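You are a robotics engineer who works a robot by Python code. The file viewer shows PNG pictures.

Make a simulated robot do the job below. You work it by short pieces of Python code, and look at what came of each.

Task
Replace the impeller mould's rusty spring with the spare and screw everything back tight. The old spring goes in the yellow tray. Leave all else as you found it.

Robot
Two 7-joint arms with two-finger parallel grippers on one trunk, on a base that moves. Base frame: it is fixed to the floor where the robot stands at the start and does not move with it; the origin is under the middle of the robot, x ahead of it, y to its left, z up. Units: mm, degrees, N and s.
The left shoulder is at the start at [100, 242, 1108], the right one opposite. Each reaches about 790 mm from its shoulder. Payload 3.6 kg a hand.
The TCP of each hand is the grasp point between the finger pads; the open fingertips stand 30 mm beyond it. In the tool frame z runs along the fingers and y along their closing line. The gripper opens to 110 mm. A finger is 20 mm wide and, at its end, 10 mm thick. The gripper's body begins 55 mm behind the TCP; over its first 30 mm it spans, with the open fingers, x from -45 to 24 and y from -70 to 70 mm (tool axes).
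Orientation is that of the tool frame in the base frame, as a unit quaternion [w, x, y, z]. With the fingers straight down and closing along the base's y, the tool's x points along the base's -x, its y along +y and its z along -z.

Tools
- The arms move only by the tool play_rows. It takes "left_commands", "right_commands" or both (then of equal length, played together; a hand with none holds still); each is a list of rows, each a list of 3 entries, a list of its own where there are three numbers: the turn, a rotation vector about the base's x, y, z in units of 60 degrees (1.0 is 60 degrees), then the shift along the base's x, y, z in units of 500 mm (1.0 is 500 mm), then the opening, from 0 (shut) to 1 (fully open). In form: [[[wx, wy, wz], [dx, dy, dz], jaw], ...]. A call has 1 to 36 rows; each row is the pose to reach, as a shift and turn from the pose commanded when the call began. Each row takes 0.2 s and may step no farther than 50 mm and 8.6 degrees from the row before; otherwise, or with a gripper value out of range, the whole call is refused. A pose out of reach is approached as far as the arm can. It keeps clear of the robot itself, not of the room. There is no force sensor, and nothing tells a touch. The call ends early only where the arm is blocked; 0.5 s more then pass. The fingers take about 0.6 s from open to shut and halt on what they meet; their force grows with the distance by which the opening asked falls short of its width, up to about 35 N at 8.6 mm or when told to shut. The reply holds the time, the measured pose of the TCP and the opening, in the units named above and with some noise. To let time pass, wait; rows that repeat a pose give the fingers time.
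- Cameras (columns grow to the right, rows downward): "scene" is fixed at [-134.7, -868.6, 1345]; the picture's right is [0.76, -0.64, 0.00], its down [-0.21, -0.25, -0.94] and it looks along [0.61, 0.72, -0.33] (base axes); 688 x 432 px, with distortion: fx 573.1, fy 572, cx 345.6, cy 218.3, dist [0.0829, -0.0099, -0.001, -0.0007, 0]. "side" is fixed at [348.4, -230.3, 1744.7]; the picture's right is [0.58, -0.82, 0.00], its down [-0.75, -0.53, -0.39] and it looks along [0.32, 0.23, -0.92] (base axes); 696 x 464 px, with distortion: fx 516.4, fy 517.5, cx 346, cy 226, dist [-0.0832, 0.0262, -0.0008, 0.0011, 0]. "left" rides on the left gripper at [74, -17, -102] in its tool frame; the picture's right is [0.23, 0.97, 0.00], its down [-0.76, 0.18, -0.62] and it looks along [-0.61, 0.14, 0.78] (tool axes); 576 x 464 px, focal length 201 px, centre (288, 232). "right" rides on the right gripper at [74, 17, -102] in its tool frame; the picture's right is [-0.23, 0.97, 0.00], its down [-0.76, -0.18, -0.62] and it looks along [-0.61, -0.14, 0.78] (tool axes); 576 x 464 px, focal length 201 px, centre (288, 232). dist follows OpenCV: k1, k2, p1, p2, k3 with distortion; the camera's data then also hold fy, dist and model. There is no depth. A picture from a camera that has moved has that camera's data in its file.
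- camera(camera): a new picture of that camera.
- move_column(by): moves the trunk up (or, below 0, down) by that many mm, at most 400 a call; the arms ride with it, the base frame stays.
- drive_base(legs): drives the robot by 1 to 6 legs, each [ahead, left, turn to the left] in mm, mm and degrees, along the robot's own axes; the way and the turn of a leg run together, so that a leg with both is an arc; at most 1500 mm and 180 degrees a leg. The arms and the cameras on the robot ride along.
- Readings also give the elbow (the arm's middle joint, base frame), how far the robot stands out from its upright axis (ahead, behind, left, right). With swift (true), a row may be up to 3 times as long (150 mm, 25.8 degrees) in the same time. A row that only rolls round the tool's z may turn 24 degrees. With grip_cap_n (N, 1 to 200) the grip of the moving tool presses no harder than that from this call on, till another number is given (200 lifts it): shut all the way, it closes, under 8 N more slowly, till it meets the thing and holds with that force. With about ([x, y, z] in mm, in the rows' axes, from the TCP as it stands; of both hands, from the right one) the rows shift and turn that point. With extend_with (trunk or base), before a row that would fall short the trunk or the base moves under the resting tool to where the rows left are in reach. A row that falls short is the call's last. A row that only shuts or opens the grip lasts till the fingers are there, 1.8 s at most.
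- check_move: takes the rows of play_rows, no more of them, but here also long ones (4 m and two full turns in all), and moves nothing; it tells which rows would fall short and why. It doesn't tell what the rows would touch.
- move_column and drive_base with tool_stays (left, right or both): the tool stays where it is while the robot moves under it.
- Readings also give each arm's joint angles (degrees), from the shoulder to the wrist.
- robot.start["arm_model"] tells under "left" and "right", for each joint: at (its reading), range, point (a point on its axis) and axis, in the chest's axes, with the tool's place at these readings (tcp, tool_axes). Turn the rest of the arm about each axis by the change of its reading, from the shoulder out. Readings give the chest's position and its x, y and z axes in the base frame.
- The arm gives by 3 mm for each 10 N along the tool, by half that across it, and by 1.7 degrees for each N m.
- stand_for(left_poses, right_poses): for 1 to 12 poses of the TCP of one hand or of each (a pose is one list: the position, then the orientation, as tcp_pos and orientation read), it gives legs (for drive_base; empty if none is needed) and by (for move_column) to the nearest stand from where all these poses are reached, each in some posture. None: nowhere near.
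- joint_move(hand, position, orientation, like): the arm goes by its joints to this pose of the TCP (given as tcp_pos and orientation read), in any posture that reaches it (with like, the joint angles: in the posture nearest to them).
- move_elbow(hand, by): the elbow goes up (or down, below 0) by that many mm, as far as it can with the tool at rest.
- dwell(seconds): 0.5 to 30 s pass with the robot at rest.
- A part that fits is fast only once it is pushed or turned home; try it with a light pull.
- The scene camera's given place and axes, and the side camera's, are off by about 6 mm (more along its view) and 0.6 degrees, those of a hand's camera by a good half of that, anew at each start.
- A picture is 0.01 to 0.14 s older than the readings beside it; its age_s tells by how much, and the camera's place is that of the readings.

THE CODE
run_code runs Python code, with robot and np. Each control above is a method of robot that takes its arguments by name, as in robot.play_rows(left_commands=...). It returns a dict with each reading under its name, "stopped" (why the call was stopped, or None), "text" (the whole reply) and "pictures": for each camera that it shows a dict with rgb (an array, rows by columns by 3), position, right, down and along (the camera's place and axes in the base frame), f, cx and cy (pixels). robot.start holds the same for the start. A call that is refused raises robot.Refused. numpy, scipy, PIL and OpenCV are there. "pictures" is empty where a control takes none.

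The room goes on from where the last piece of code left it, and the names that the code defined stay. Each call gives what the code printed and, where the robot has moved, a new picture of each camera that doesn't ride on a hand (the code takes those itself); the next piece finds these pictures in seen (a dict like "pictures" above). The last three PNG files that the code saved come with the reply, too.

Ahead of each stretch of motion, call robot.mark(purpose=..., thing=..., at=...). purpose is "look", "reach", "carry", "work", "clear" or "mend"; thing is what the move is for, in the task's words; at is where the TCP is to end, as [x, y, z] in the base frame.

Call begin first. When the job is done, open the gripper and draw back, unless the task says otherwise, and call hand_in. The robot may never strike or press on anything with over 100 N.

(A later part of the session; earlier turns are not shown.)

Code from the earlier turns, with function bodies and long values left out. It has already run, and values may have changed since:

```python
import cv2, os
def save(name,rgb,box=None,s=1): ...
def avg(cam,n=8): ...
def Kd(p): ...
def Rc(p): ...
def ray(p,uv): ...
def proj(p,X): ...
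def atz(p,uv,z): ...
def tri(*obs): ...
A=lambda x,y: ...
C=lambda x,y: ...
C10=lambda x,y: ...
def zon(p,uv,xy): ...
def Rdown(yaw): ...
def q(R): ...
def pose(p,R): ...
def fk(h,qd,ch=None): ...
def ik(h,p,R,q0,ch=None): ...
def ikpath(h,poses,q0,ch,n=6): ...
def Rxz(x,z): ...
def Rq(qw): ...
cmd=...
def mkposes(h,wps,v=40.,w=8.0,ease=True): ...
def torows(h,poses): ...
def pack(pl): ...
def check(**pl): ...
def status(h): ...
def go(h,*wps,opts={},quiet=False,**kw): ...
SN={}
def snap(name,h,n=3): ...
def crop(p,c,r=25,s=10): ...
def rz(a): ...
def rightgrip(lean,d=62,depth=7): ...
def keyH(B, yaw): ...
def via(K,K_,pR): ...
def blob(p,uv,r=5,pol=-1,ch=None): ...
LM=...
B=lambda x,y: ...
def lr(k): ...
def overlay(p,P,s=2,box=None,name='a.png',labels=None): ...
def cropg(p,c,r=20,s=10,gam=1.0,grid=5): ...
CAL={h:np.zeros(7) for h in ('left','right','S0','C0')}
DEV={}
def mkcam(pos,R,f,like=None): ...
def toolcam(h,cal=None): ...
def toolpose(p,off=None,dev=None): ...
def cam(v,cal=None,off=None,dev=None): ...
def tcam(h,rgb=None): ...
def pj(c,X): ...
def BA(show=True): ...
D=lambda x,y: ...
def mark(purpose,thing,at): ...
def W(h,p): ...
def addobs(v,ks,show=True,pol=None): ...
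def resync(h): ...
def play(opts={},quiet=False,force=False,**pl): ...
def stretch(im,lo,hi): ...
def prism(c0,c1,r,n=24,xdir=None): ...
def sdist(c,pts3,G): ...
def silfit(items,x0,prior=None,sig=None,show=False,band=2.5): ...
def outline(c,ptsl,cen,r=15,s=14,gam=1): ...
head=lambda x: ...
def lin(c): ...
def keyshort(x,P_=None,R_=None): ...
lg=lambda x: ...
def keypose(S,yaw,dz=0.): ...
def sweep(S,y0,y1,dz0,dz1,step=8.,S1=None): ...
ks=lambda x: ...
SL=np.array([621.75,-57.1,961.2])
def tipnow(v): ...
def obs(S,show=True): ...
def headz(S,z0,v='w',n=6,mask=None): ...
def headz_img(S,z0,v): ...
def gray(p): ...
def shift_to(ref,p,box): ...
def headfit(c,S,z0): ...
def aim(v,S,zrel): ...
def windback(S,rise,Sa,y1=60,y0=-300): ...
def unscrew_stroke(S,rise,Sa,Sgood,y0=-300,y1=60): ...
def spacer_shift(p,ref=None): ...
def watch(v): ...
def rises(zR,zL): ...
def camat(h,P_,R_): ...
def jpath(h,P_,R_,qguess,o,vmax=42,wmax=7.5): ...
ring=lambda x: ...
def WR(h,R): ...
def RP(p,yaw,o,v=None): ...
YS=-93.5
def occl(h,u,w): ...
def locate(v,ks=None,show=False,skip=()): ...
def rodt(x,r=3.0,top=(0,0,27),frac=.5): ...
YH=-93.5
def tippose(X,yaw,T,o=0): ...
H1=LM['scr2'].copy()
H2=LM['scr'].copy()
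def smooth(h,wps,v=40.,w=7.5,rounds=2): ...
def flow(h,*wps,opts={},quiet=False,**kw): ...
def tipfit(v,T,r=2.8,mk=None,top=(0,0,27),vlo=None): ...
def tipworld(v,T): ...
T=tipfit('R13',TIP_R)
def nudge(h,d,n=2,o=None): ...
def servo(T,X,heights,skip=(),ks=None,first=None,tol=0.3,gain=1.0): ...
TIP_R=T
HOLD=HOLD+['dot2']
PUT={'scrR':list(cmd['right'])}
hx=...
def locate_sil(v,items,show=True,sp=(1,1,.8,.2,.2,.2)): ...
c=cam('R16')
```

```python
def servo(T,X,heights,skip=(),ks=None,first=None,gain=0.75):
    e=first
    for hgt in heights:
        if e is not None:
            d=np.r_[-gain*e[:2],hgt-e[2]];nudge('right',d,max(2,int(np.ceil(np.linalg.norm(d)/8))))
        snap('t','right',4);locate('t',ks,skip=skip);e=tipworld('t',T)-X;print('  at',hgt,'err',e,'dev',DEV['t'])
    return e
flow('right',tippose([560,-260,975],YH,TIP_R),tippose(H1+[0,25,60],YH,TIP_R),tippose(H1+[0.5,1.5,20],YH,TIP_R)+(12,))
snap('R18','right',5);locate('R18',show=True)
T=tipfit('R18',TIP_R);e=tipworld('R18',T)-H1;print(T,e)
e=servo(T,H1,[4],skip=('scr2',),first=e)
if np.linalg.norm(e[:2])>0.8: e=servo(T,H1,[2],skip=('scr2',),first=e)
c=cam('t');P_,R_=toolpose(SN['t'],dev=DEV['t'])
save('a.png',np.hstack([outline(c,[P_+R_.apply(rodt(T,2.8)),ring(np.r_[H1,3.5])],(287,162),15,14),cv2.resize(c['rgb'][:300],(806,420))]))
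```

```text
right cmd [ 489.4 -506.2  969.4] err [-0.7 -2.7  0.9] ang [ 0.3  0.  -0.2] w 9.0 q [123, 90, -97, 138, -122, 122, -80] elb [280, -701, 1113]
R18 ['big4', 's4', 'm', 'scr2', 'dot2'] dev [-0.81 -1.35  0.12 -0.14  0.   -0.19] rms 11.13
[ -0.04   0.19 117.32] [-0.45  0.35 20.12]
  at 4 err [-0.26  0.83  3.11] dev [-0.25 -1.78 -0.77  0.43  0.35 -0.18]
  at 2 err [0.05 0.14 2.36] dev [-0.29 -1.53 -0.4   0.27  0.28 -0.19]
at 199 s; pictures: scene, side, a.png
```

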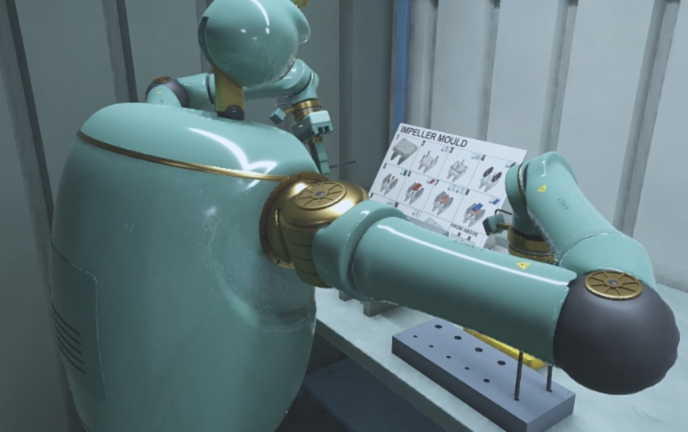

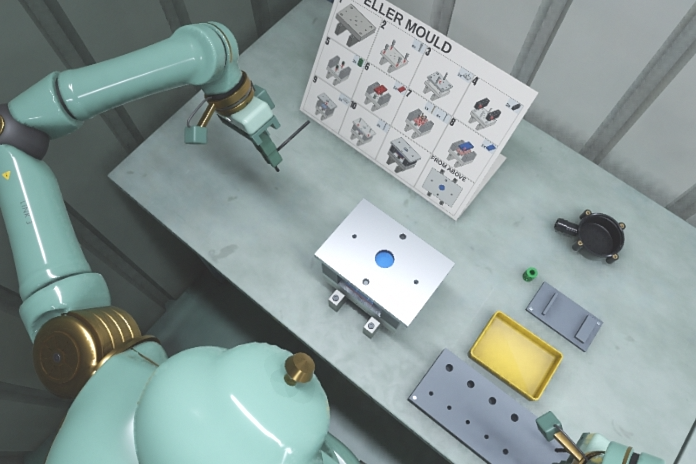

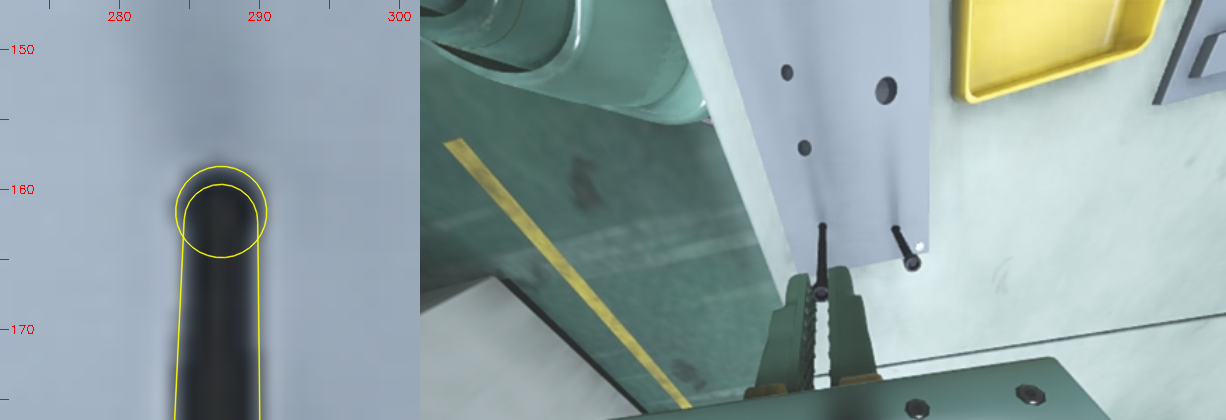

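```python
nudge('right',[0,0,-8.4],3)
snap('t','right',3);locate('t',skip=('scr2',));print(tipworld('t',T)-H1,DEV['t'],status('right'))
a=cropg(SN['t'],(287,185),35,6,.7)
if DEV['t'][2]<2:
    nudge('right',[0,0,-20],5);print(status('right'))
    PUT['scrL']=list(cmd['right'])
    mark('clear','left screw',cmd['right'][0]+[0,0,45])
    go('right',(None,None,22));snap('R19','right',4)
    go('right',(cmd['right'][0]+[0,0,45],None,22,20));snap('R20','right',4)
    save('a.png',np.hstack([a,cropg(SN['R19'],(287,185),35,6,.7),cropg(SN['R20'],(305,185),35,6,.7)]))
```

```text
[ 0.64 -0.52 -6.05] [ 0.03 -1.97 -0.41  0.17  0.15 -0.19] right cmd [ 490.  -507.1  943.8] err [ 0.5 -1.8  1.9] ang [ 0.3  0.  -0.2] w 9.0 q [119, 91, -99, 138, -124, 116, -77] elb [274, -703, 1109]
right cmd [ 490.  -507.1  923.8] err [-1.1 -0.7  0.1] ang [ 0.3  0.  -0.2] w 9.0 q [116, 91, -101, 139, -125, 112, -75] elb [275, -699, 1109]
right cmd [ 490.  -507.1  923.8] err [1.5 0.1 0.3] ang [ 0.2  0.1 -0.2] w 21.7 q [116, 91, -101, 139, -125, 111, -75] elb [276, -701, 1105]
right cmd [ 490.  -507.1  968.8] err [-0.2 -1.4  1.1] ang [ 0.3  0.  -0.2] w 21.7 q [120, 90, -95, 138, -122, 122, -80] elb [281, -704, 1114]
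at 203 s; pictures: scene, side, a.png
```

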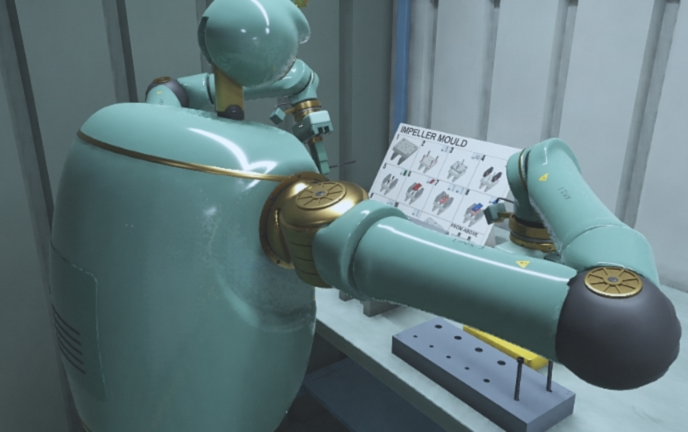

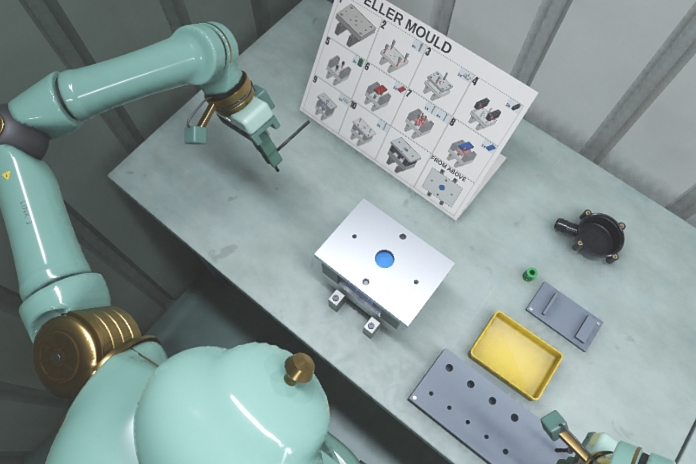

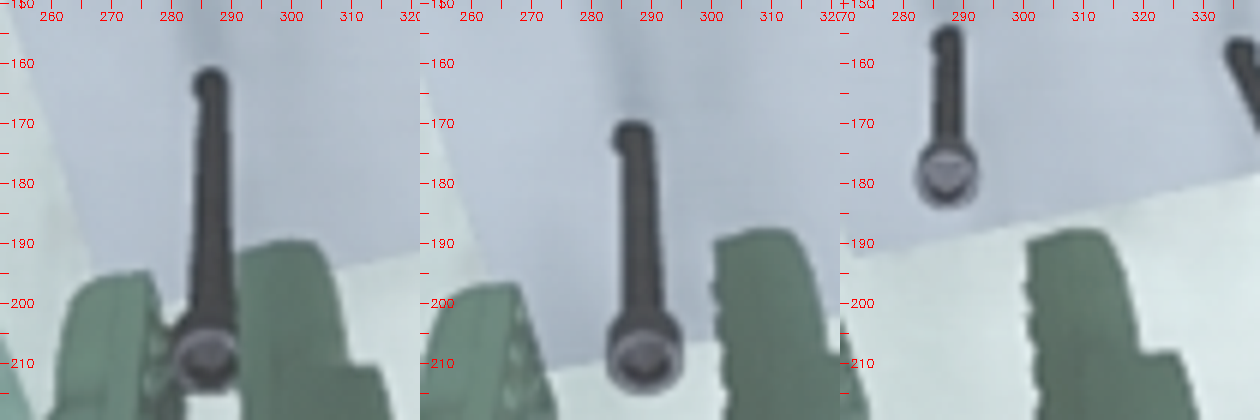

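```python
HOLD.remove('scr2')
MC=np.array([617.9,-119.5,955.0]);MY=-3.5;MR=rz(MY)
def M(x,y,z): return np.r_[(MC+MR.apply([x,y,0]))[:2],z]
mark('reach','top plate',M(-38.75,0,974.5))
flow('right',RP([510,-420,1025],YS,40),RP(M(-38.75,-25,1025),YS,64),RP(M(-38.75,0,1003),YS,64,12))
snap('R21','right',6);snap('LP1','left',8);locate('LP1',['s1','s2','s3','s4','m'],show=True)
c=cam('R21');cP=cam('LP1')
box=lambda cx,cy,yaw,lx,ly,z1,z0:np.array([np.r_[np.array([cx,cy])+rz(yaw).apply([sx*lx/2,sy*ly/2,0])[:2],z] for sx in(-1,1) for sy in(-1,1) for z in(z1,z0)])
TP=box(*MC[:2],MY,130,190,955,942)
overlay(c,pj(c,TP),2,(0,0,576,300),'a.png');overlay(cP,pj(cP,TP),5,(30,20,240,210),'b.png')
```

```text
right cmd [ 579.1 -117.8 1002.5] err [-1.6 -0.2 -0.5] ang [ 0.3  0.  -0.3] w 63.8 q [116, 8, -89, 99, -112, 110, -31] elb [557, -406, 1182]
LP1 ['s1', 's2', 's3', 's4'] dev [ 0.09  0.15 -0.06 -0.06 -0.02  0.04] rms 0.27
at 207 s; pictures: scene, side, a.png, b.png
```

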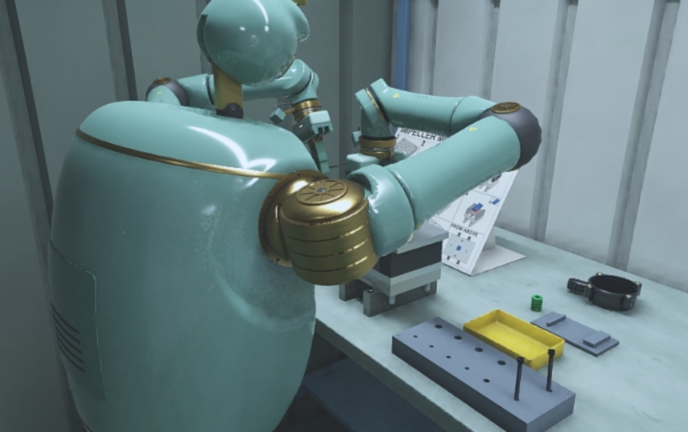

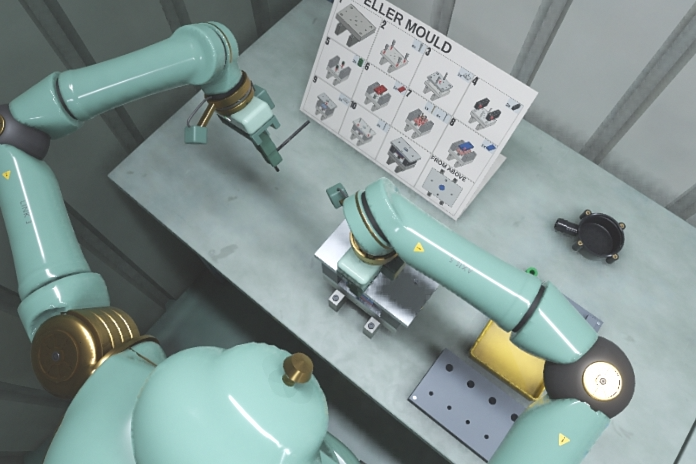

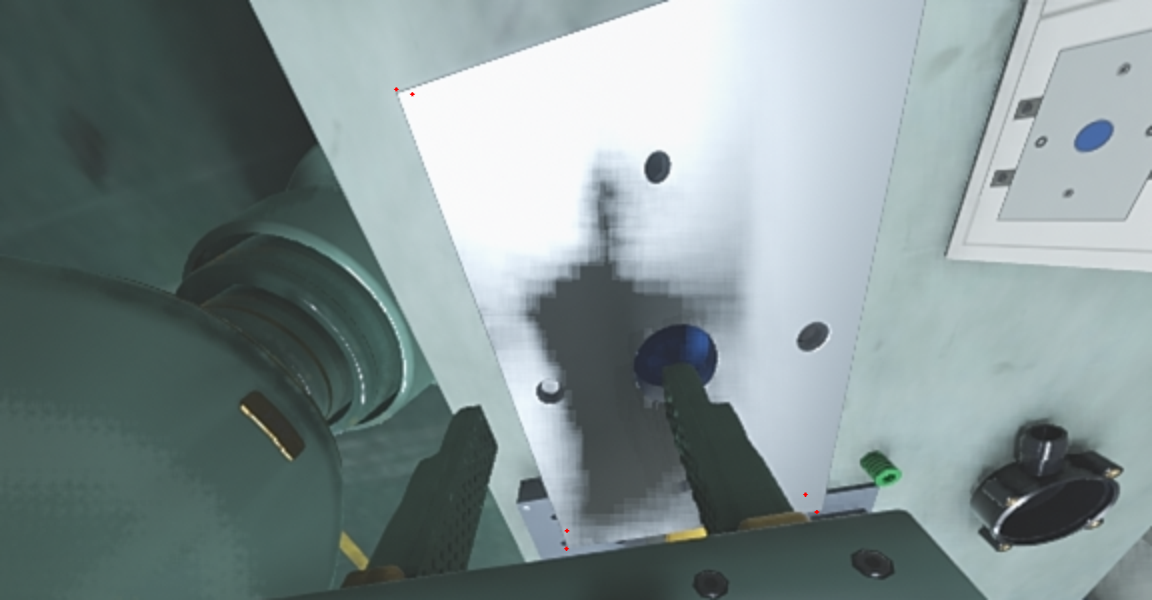

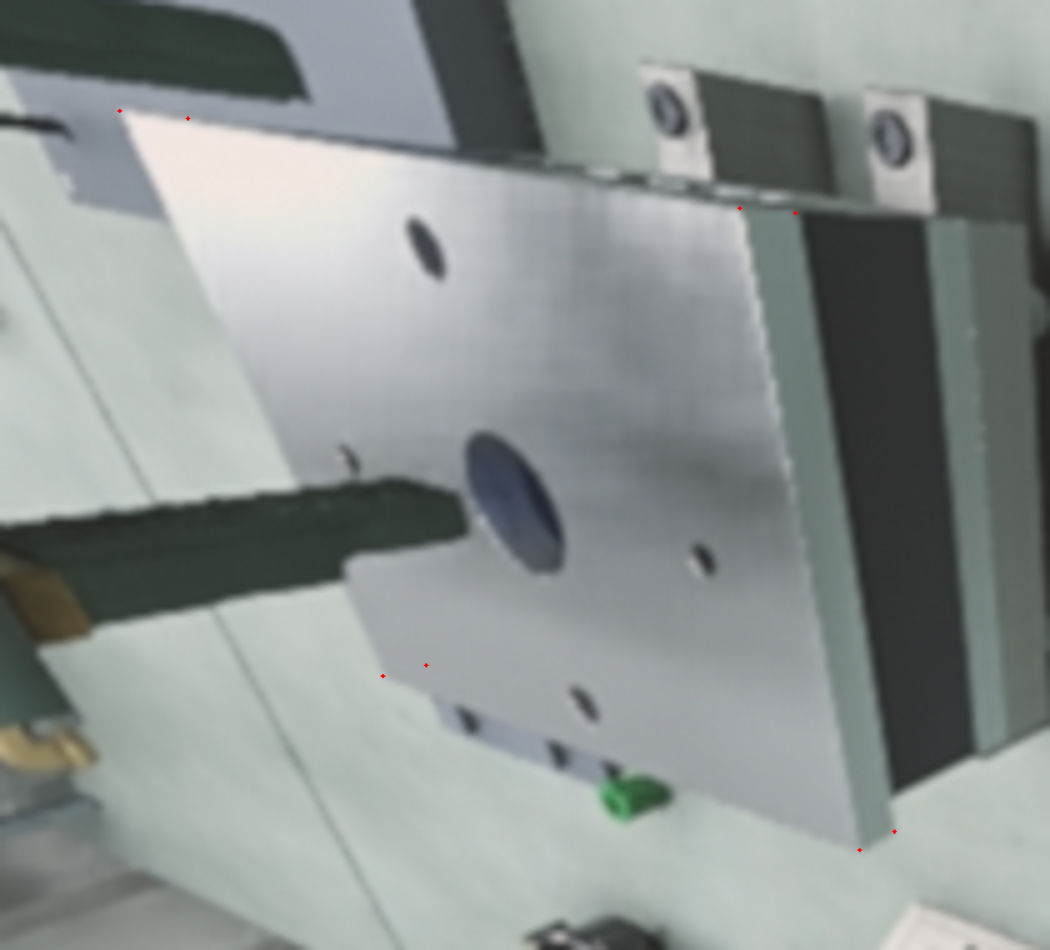

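```python
RODF=M(-49.7,0,955);RODB=M(49.7,0,955);print(RODF,RODB)
PL_ITEMS=[(ring(np.r_[SL[:2],955,3.3]),None,None),(ring(np.r_[RODB,5.5]),None,None)]
d=locate_sil('R21',PL_ITEMS)
g=M(-38.75,0,974.5)-[d[0],d[1],0]*np.array([.6,.6,0])
go('right',RP(g+[0,0,14],YS,64,8),RP(g,YS,64,5))
snap('R22','right',4);snap('w','left',3)
go('right',(None,None,0),opts={'grip_cap_n':200})
snap('R23','right',6);snap('LP2','left',6)
TOPGRIP=list(cmd['right'])
save('a.png',np.hstack([cropg(SN['R22'],(335,185),45,5),cropg(SN['R23'],(335,185),45,5),cropg(SN['LP2'],(125,85),56,4)[:450].copy() if False else cv2.resize(SN['LP2']['rgb'][20:160,50:190],(450,450),interpolation=cv2.INTER_CUBIC)]))
print(spacer_shift.__name__, (np.abs(SN['LP2']['rgb'][60:190,170:200].astype(int)-SN['LP1']['rgb'][60:190,170:200]).mean()))
```

```text
[ 568.29 -116.47  955.  ] [ 667.51 -122.53  955.  ]
R21 dev [-0.38  3.13 -8.12 -6.87 -2.03 -0.64]
right cmd [ 579.3 -119.7  974. ] err [-0.6 -0.8  1.5] ang [ 0.3  0.  -0.3] w 63.8 q [113, 9, -91, 101, -114, 107, -29] elb [559, -410, 1166]
right cmd [ 579.3 -119.7  974. ] err [-2.5 -1.2  0.5] ang [ 0.2  0.3 -0.4] w 49.8 q [113, 9, -91, 101, -114, 107, -29] elb [559, -410, 1166]
spacer_shift 4.595811965811966
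at 209 s; pictures: scene, side, a.png
```

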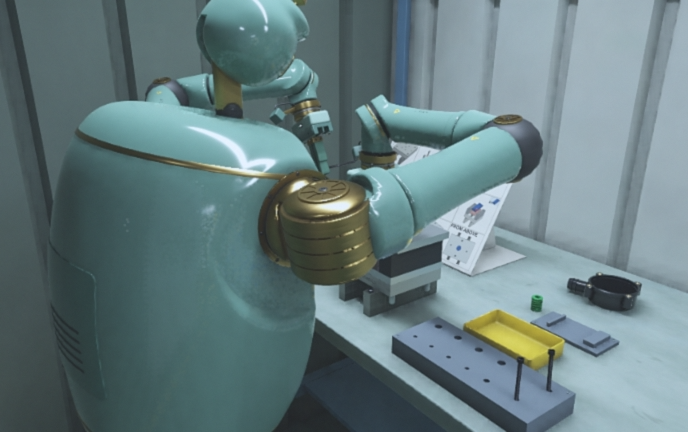

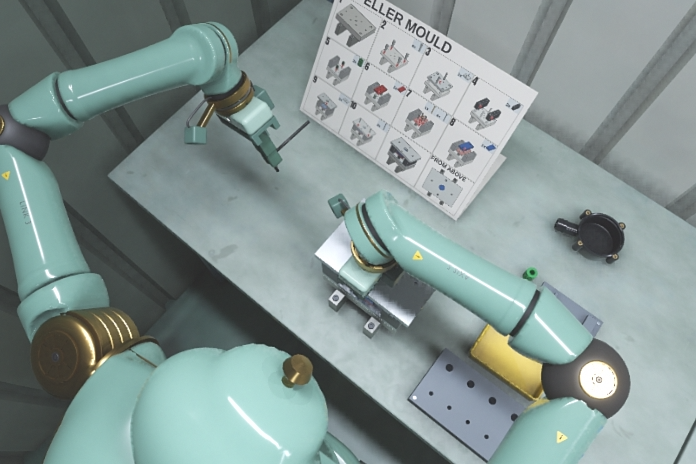

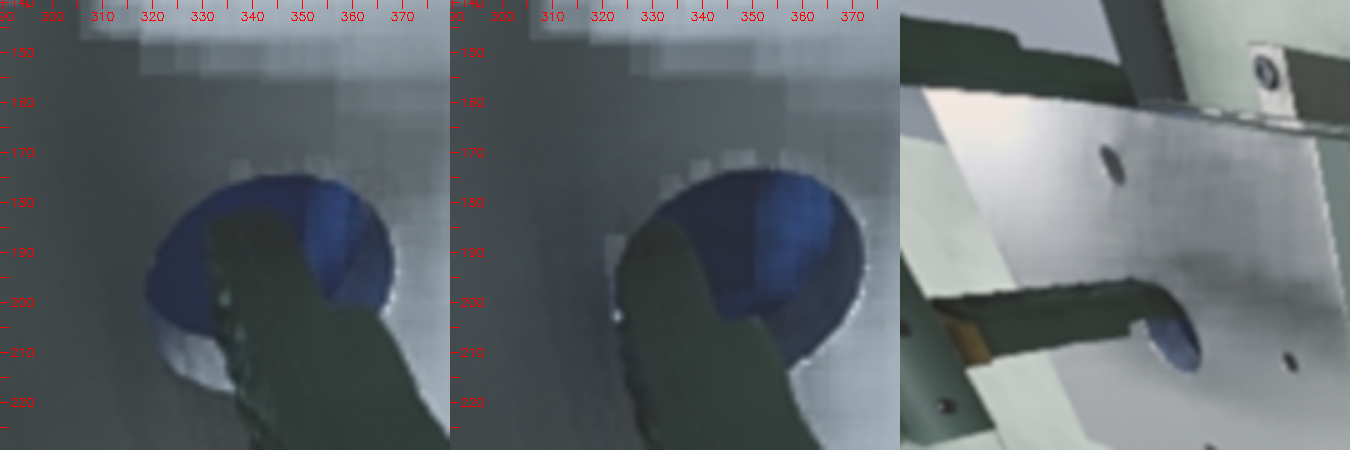

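```python
def plate_in_tool(v,zt,feats,P0=None):
    c=tcam('right',SN[v]['rgb']);P_,R_=P0 or toolpose(SN[v]);out=[]
    for X,r in feats:
        Xt=R_.inv().apply(X-P_);u=pj(c,Xt)[0];rp=r*c['f']/((Xt-c['position'])@c['along'])
        b=blob(c,u,rp*1.2+6);b=blob(c,b,rp*1.2+2.5);out.append(atz(c,b,zt)-Xt)
    return np.array(out)
FE=[(np.r_[SL[:2],955],3.3),(RODB,5.5)]
for v,zt in(('R21',48.2),('R22',19.7),('R23',19.7)): print(v,plate_in_tool(v,zt,FE))
def platepose_left(v):
    c=lin(cam(v));o=[]
    for X,r in((np.r_[SL[:2],955],3.3),(RODF,5.5)):
        u=pj(c,X)[0];o.append(blob(SN[v],blob(SN[v],u,8),6 if r<4 else 9)-u)
    return np.array(o)
locate('LP2',['s1','s2','s3','s4','m']);print(platepose_left('LP1'),platepose_left('LP2'),DEV['LP2'])
c=cam('R23');DEV['R23']=np.zeros(6);c=cam('R23')
overlay(c,pj(c,[FE[0][0],RODB,RODF,MC]),2,(0,0,576,300),'a.png')
```

```text
R21 [[0.68 0.38 0.2 ]
 [0.71 1.09 0.2 ]]
R22 [[ 1.55 -0.59  0.2 ]
 [ 1.81 -0.07  0.2 ]]
R23 [[1.63 1.93 0.2 ]
 [1.87 2.5  0.2 ]]
[[0.63 0.1 ]
 [0.41 0.2 ]] [[0.87 0.56]
 [1.07 1.25]] [-0.37 -0.03  0.11 -0.04  0.1   0.07]
at 209 s; pictures: a.png
```

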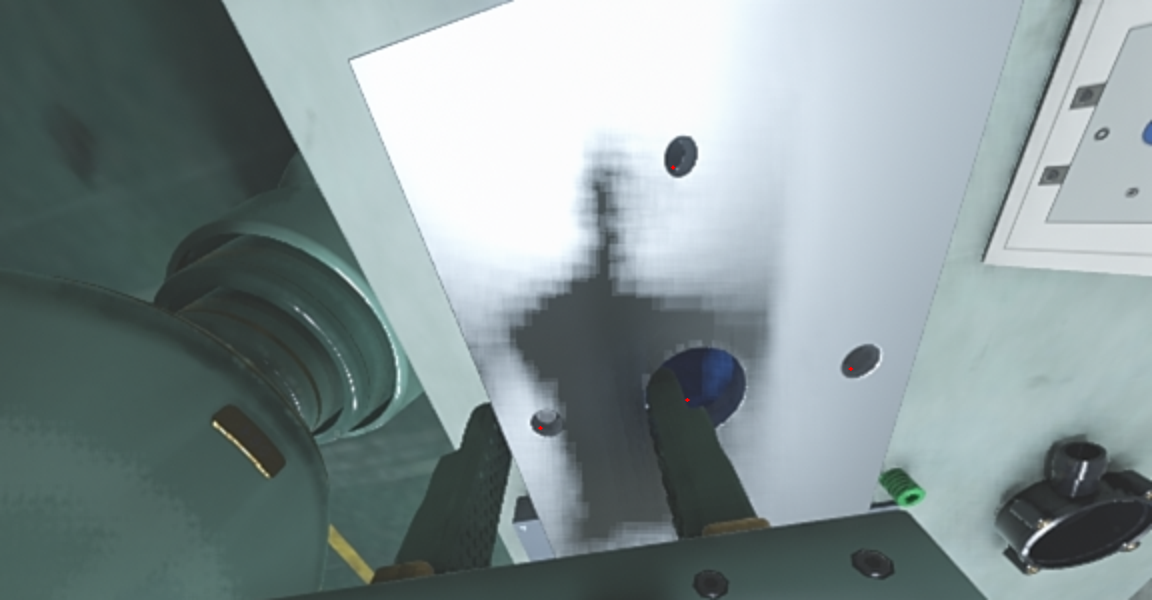

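```python
mark('carry','top plate',[616,-610,821])
nudge('right',[-2.0,0.1,0],1)
TOPGRIP=list(cmd['right'])
nudge('right',[0,0,6],4);print(status('right'))
snap('R24','right',4);snap('LP3','left',4);locate('LP3',['s1','s2','s3','s4','m'])
print(plate_in_tool('R24',19.7,FE,toolpose(SN['R23'])))
cP=cam('LP3');overlay(cP,pj(cP,TP+[0,0,6]),5,(30,20,240,210),'b.png')
```

```text
right cmd [ 577.3 -119.6  980. ] err [ 0.7 -0.5 -1.7] ang [ 0.2  0.6 -0.3] w 49.8 q [114, 9, -91, 101, -113, 108, -29] elb [554, -410, 1168]
[[1.39 2.17 0.2 ]
 [1.73 2.16 0.2 ]]
at 211 s; pictures: scene, side, b.png
```

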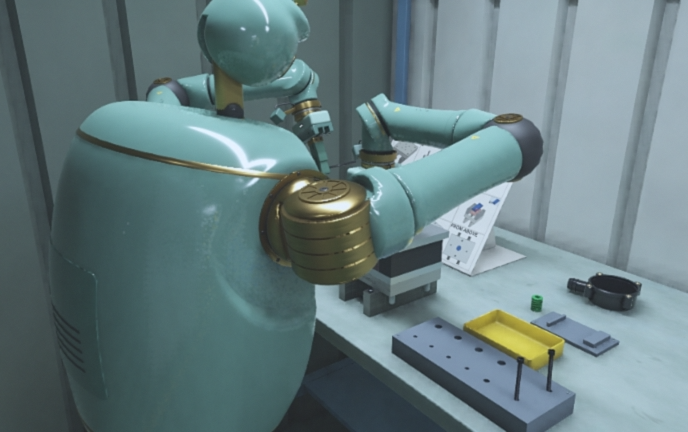

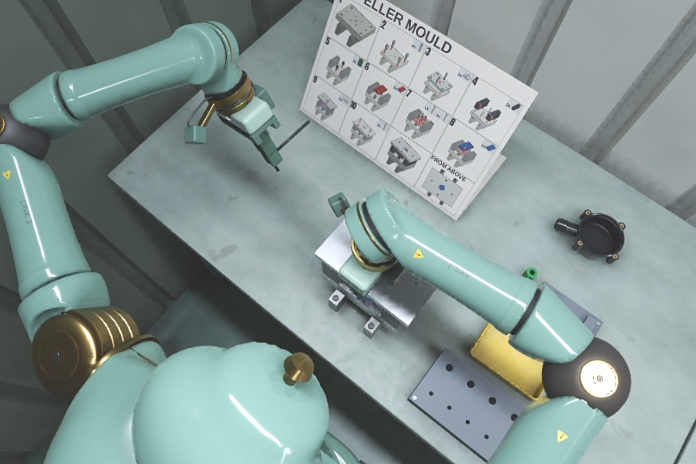

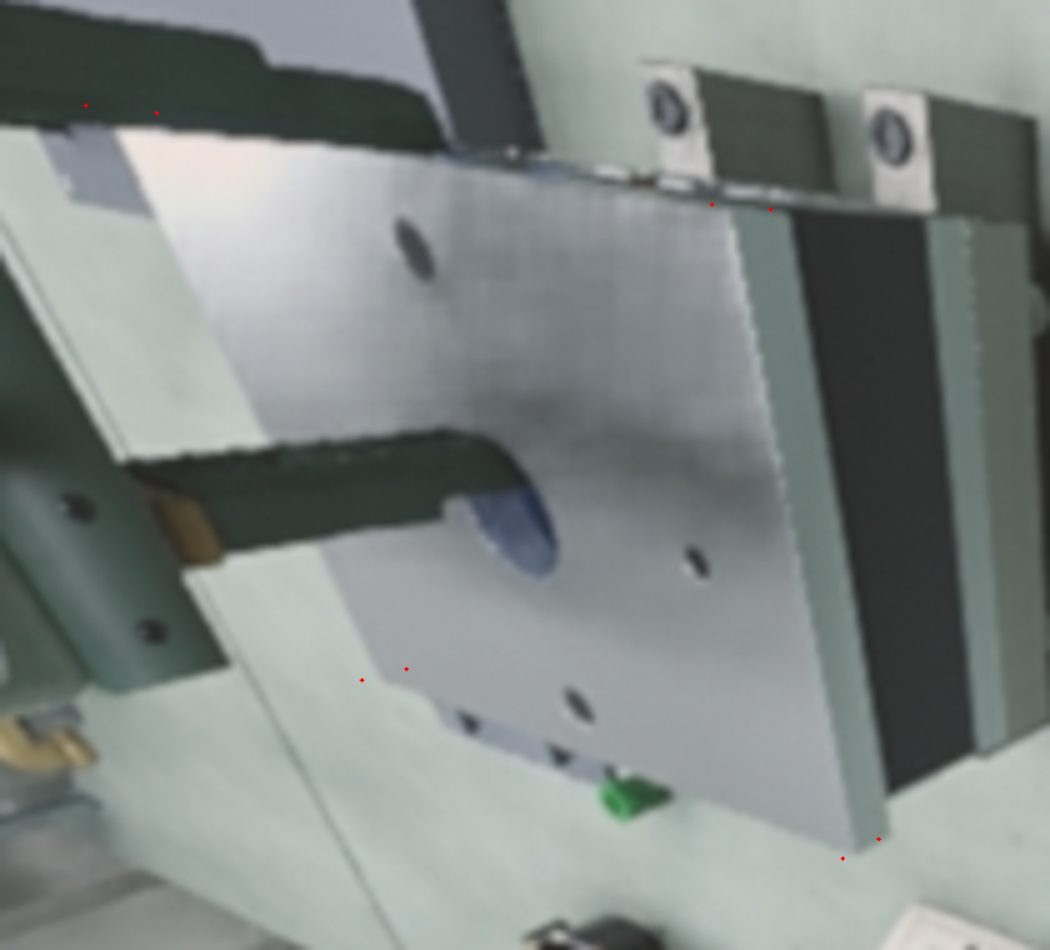

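```python
nudge('right',[0,0,14],5);snap('LP4','left',4);snap('R25','right',3);print(status('right'))
nudge('right',[0,0,25],3);print(status('right'))
snap('R26','right',4);snap('LP5','left',6);locate('LP5',['s1','s2','s3','s4','m'])
print(plate_in_tool('R26',19.7,FE,toolpose(SN['R23'])))
a=overlay(SN['LP4'],[],3.5,(0,10,240,220),None);b=overlay(SN['LP5'],[],3.5,(0,10,240,220),None);save('b.png',np.hstack([a,b]))
```

```text
right cmd [ 577.3 -119.6  994. ] err [ 0.1 -2.   0.7] ang [ 0.3 -0.2 -0.2] w 49.8 q [116, 9, -90, 101, -112, 109, -30] elb [554, -410, 1177]
right cmd [ 577.3 -119.6 1019. ] err [-0.8 -0.3  0.2] ang [ 0.5 -0.2 -0.2] w 49.8 q [118, 9, -88, 99, -110, 111, -32] elb [550, -410, 1195]
[[1.37 2.19 0.2 ]
 [1.73 2.19 0.2 ]]
at 213 s; pictures: scene, side, b.png
```

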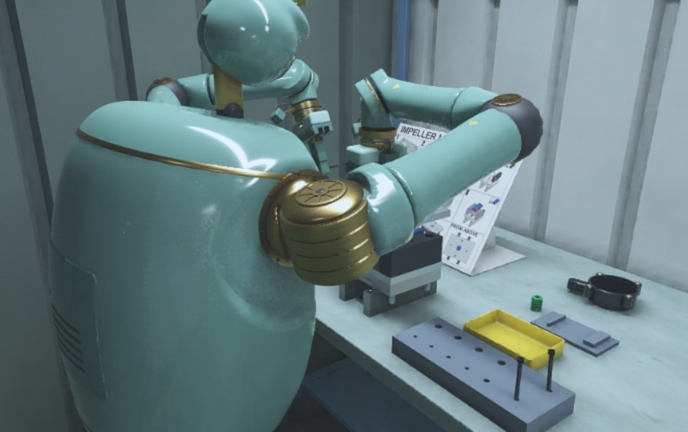

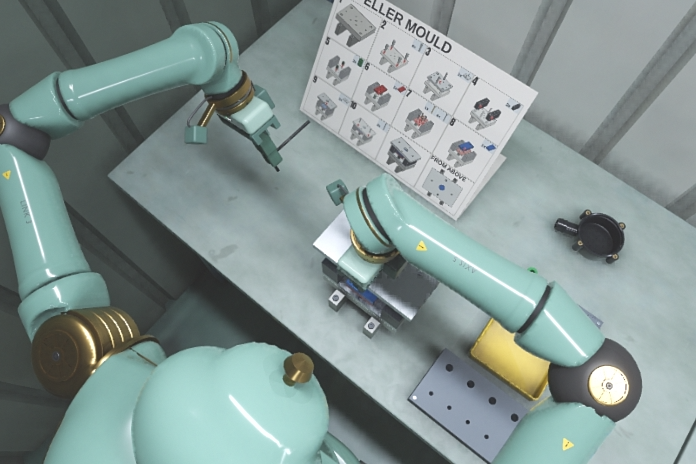

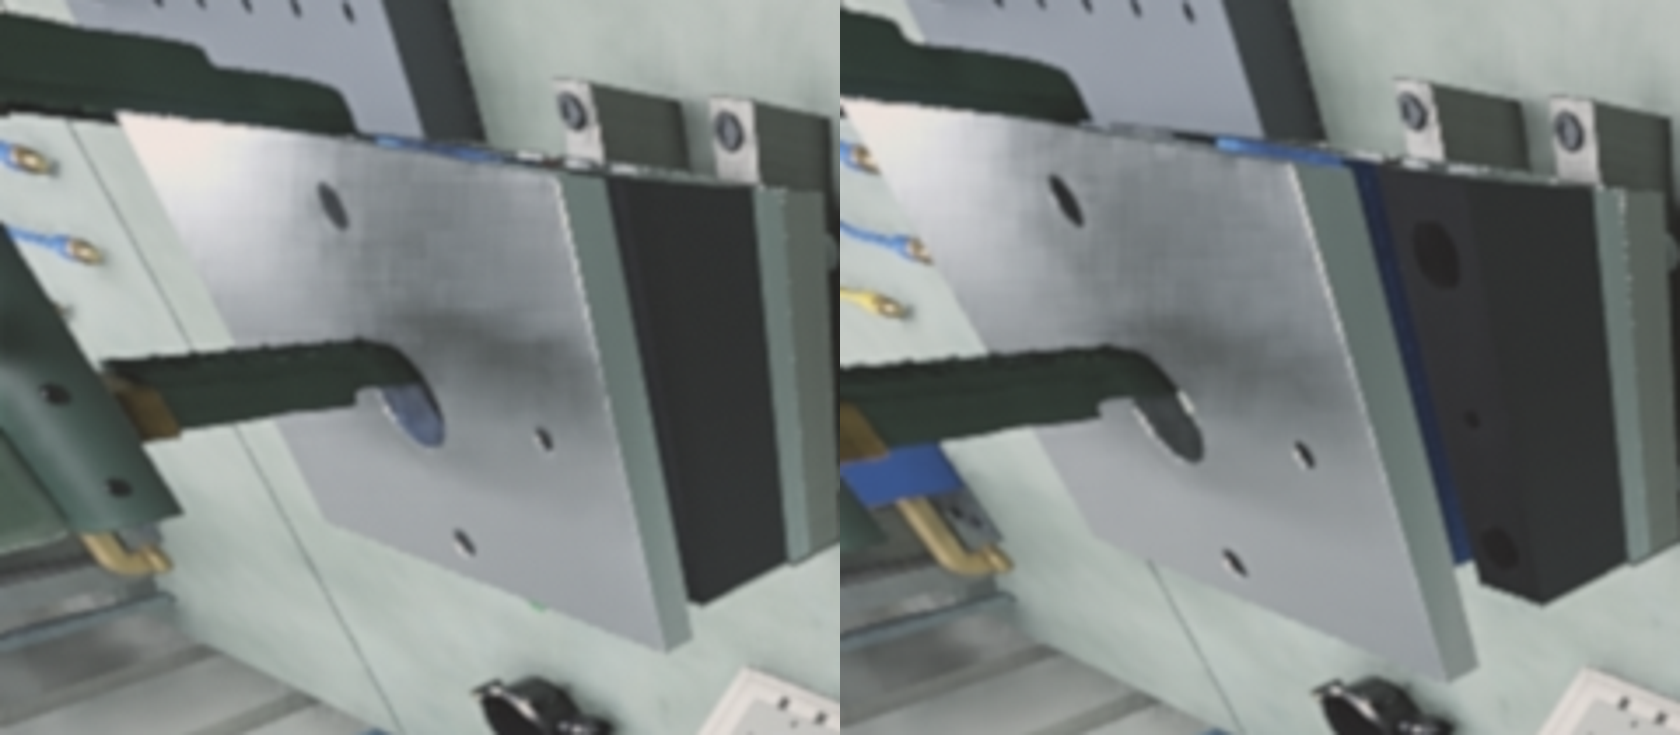

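```python
print(LM['dot3'])
TPK=np.array([619,-612,833.5])
mark('carry','top plate',TPK)
Rg=cmd['right'][1]
flow('right',(W('right',[595,-330,1019]),Rg,0,30),(W('right',[619,-570,985]),Rg,0,30),(W('right',TPK+[0,0,70]),Rg,0,25),(W('right',TPK+[0,0,15]),Rg,0,15))
snap('R27','right',4)
print(plate_in_tool('R27',19.7,FE,toolpose(SN['R23'])))
save('r.png',SN['R27']['rgb'],(0,0,576,320),1.6)
```

```text
[ 743.98 -380.56  805.66]
right cmd [ 618.9 -612.7  848. ] err [-0.9 -1.1  0.4] ang [ 0.4 -0.1 -0.2] w 49.8 q [106, 77, -107, 98, -118, 91, -92] elb [345, -686, 1108]
[[1.4  2.1  0.2 ]
 [1.74 2.14 0.2 ]]
at 218 s; pictures: scene, side, r.png
```

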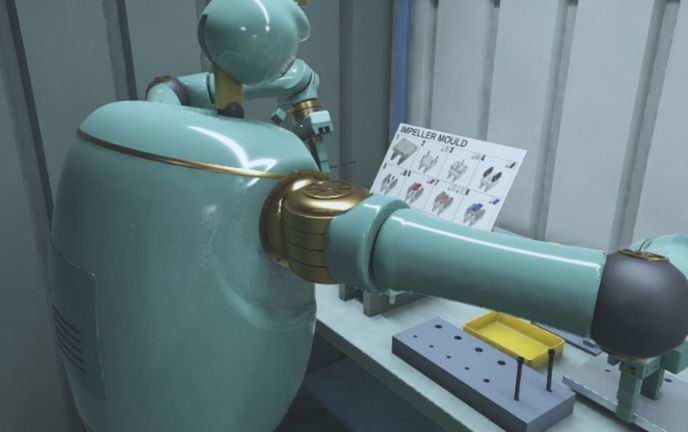

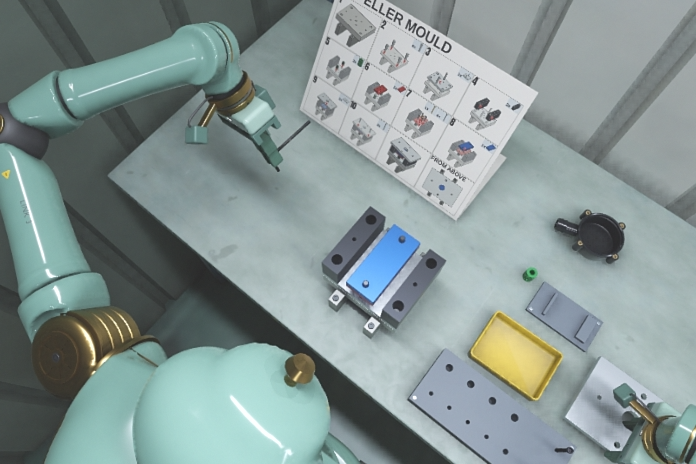

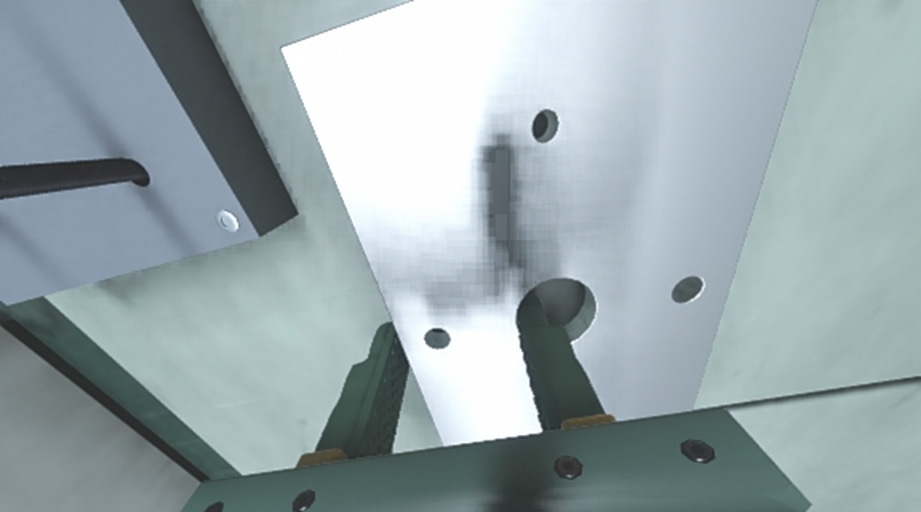

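```python
nudge('right',[0,0,-11],3);nudge('right',[0,0,-5.5],3);print(status('right'))
snap('R28','right',3)
print(plate_in_tool('R28',19.7,FE,toolpose(SN['R23'])))
PUT['top']=list(cmd['right'])
mark('clear','top plate',cmd['right'][0]+[0,0,60])
go('right',(None,None,63));snap('R29','right',4)
print(plate_in_tool('R29',19.7,FE,toolpose(SN['R23'])))
go('right',(cmd['right'][0]+[0,0,20],None,63,10),(cmd['right'][0]+[0,0,70],None,63,30));snap('R30','right',4)
S1_=avg('side',8);snap('LP6','left',10);locate('LP6',['s1','s2','s3','s4','m'],show=True)
overlay(S1_,[],7,(310,195,460,345),'a.png');overlay(SN['LP6'],[],6,(60,20,260,200),'b.png')
```

```text
right cmd [ 618.9 -612.7  831.5] err [-1.2 -1.6  0.5] ang [ 0.3 -0.2 -0.2] w 49.8 q [104, 77, -108, 98, -118, 88, -91] elb [348, -683, 1104]
[[1.38 2.12 0.2 ]
 [1.75 2.11 0.2 ]]
right cmd [ 618.9 -612.7  831.5] err [ 0.2 -1.8  1. ] ang [ 0.2  0.1 -0.3] w 63.0 q [104, 76, -108, 97, -117, 88, -91] elb [351, -685, 1100]
[[1.3  1.61 0.2 ]
 [1.35 1.85 0.2 ]]
right cmd [ 618.9 -612.7  901.5] err [-1.1 -2.5  1.8] ang [ 0.3 -0.2 -0.3] w 63.0 q [112, 79, -104, 100, -121, 102, -97] elb [337, -689, 1118]
LP6 ['s1', 's2', 's3', 's4', 'm'] dev [-0.07  0.19 -0.06 -0.06  0.01  0.06] rms 0.36
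at 222 s; pictures: scene, side, a.png, b.png
```

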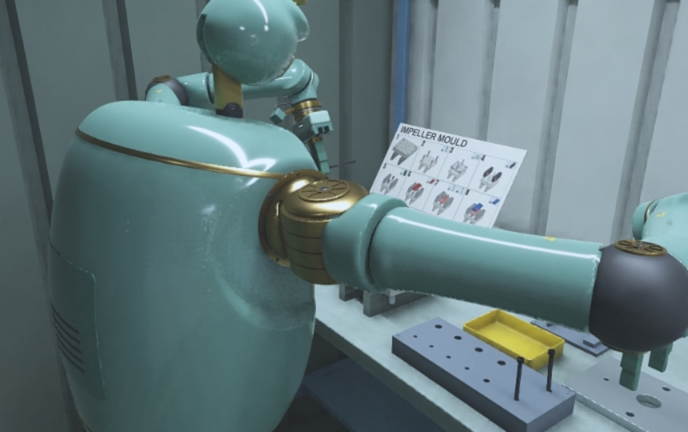

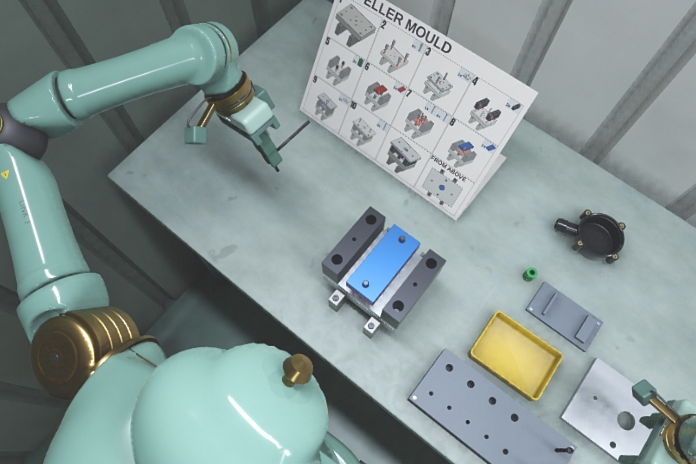

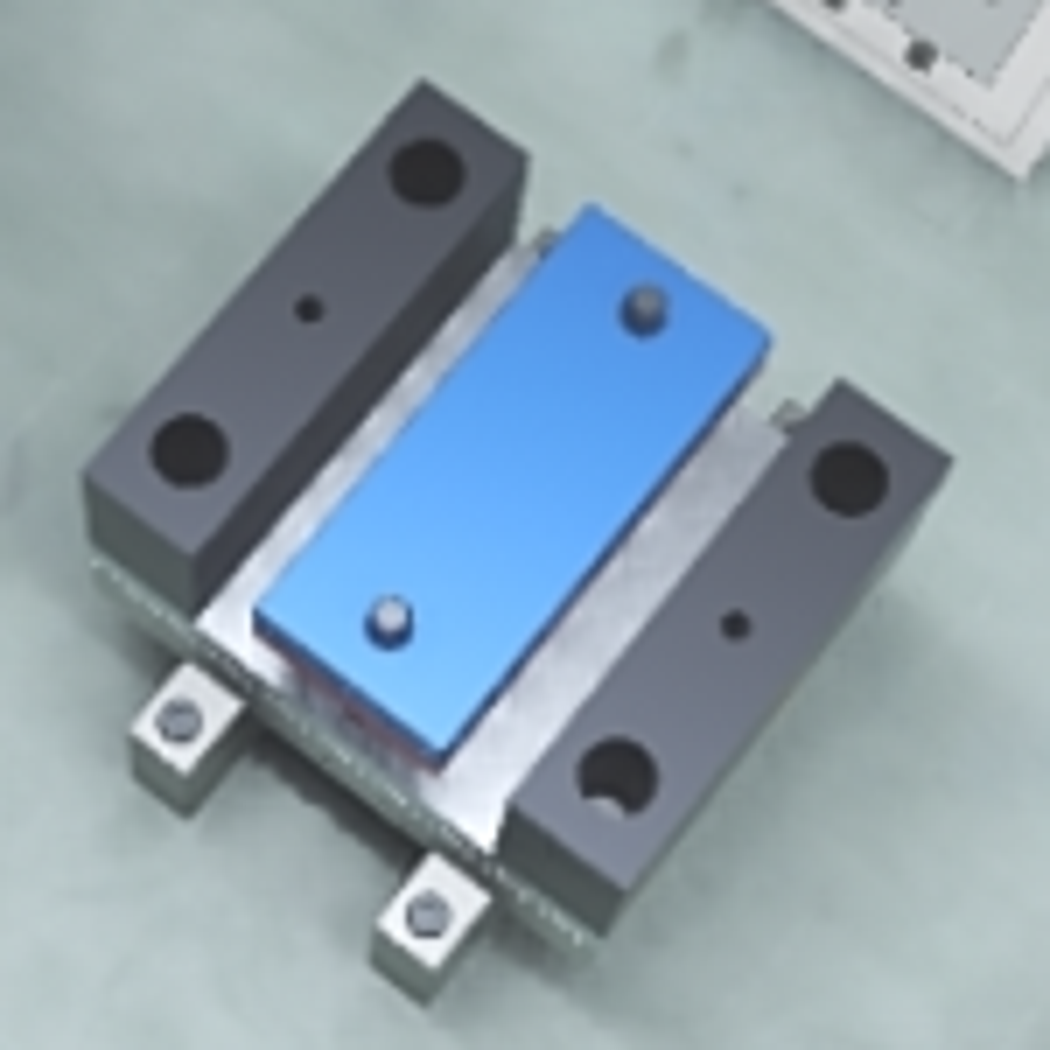

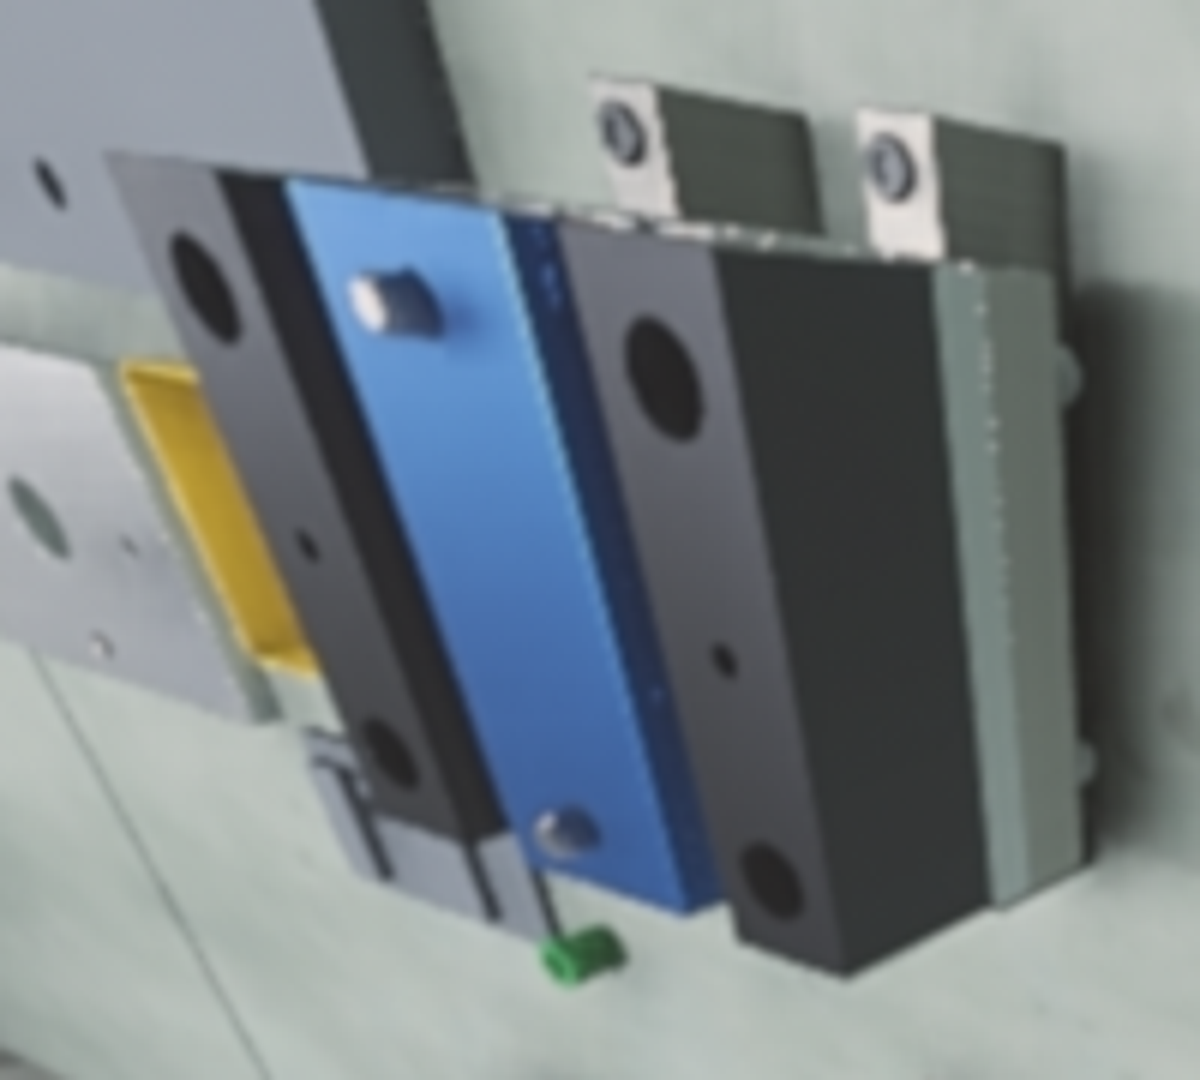

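```python
SN['S1']=S1_;CAL['S1']=None;del CAL['S1']
cS=dict(cam('S0'));cS['rgb']=S1_['rgb'];cP=cam('LP6')
A7=lambda x,y:(310+x/7-.5,195+y/7-.5);B6=lambda x,y:(60+x/6-.5,20+y/6-.5)
def toM(X): return np.r_[MR.inv().apply(np.array(X)-MC)[:2],X[2]]
pp={'spFL':((189,451),(665,378),7.5,12),'spBL':((427,172),(772,879),7.5,8),'spFR':((617,775),(206,288),7.5,11),'spBR':((849,479),(388,755),7.5,8),'spL':((309,309),(724,661),4,4.5),'spR':((735,624),(307,546),4,4.5)}
for k,(a,b,r1,r2) in pp.items():
    ua,ub=blob(S1_,A7(*a),r1),blob(SN['LP6'],B6(*b),r2);X,e=tri((cS,ua),(cP,ub));LM[k]=X;print(k,toM(X),e)
for k,(a,b) in {'blFL':((253,609),(500,212)),'blFR':((441,757),(285,179)),'blBL':((591,202),(686,913)),'rodFtop':((390,612),(371,304)),'rodBtop':((648,300),(555,835)),'spLFi':((190,555),(555,222)),'spLFo':((82,473),(712,249)),'spRFi':((508,801),(217,171)),'spRFo':((624,892),(103,151))}.items():
    X,e=tri((cS,A7(*a)),(cP,B6(*b)));print(k,toM(X),e)
print('blBR',toM(atz(cS,A7(773,339),940)))
ct=tcam('right')
def atx(c,uv,x): o,v=ray(c,uv);return o+v*(x-o[0])/v[0]
for uv in [(313.5,186.8),(322,184.8),(327,186),(330,190),(334.3,205.3),(342,205.3),(350,225),(364,260)]: print(uv,atx(ct,uv,10)-[0,19.95,0],atx(ct,uv,12)-[0,19.95,0])
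save('a.png',np.hstack([cropg(SN['R2'],(335,225),50,7,.7),cropg(SN['LP1'],(75,125),50,7,.7)]))
```

```text
spFL [-45.42  62.58 940.79] [0.3, 0.3]
spBL [ 46.48  62.74 940.4 ] [0.1, 0.1]
spFR [-45.35 -62.45 936.01] [1.7, 1.7]
spBR [ 46.86 -63.02 937.55] [0.6, 0.6]
spL [  0.43  62.99 940.73] [0.3, 0.3]
spR [  0.62 -63.   940.58] [0.3, 0.3]
blFL [-65.43  27.37 937.38] [0.4, 0.4]
blFR [-65.78 -28.45 938.2 ] [0.8, 0.8]
blBL [ 65.59  27.3  937.76] [0.7, 0.7]
rodFtop [-49.25   0.37 948.31] [0.1, 0.1]
rodBtop [ 50.53   0.01 946.09] [0.4, 0.4]
spLFi [-65.43  46.19 941.64] [0.4, 0.4]
spLFo [-65.11  79.19 939.6 ] [0.5, 0.5]
spRFi [-65.05 -46.75 939.33] [0.4, 0.4]
spRFo [-65.5  -79.97 940.13] [0.5, 0.5]
blBR [ 64.08 -28.34 940.  ]
(313.5, 186.8) [10.    1.14 29.48] [12.    1.04 25.51]
(322, 184.8) [10.    6.96 29.87] [12.    6.67 25.89]
(327, 186) [10.    9.85 26.72] [12.    9.47 22.84]
(330, 190) [10.   10.83 20.55] [12.   10.42 16.87]
(334.3, 205.3) [10.   10.26  2.04] [12.    9.87 -1.06]
(342, 205.3) [10.   14.25  0.58] [12.   13.73 -2.47]
(350, 225) [ 10.    14.28 -17.78] [ 12.    13.77 -20.26]
(364, 260) [ 10.    14.25 -40.91] [ 12.    13.74 -42.65]
at 222 s; pictures: a.png
```

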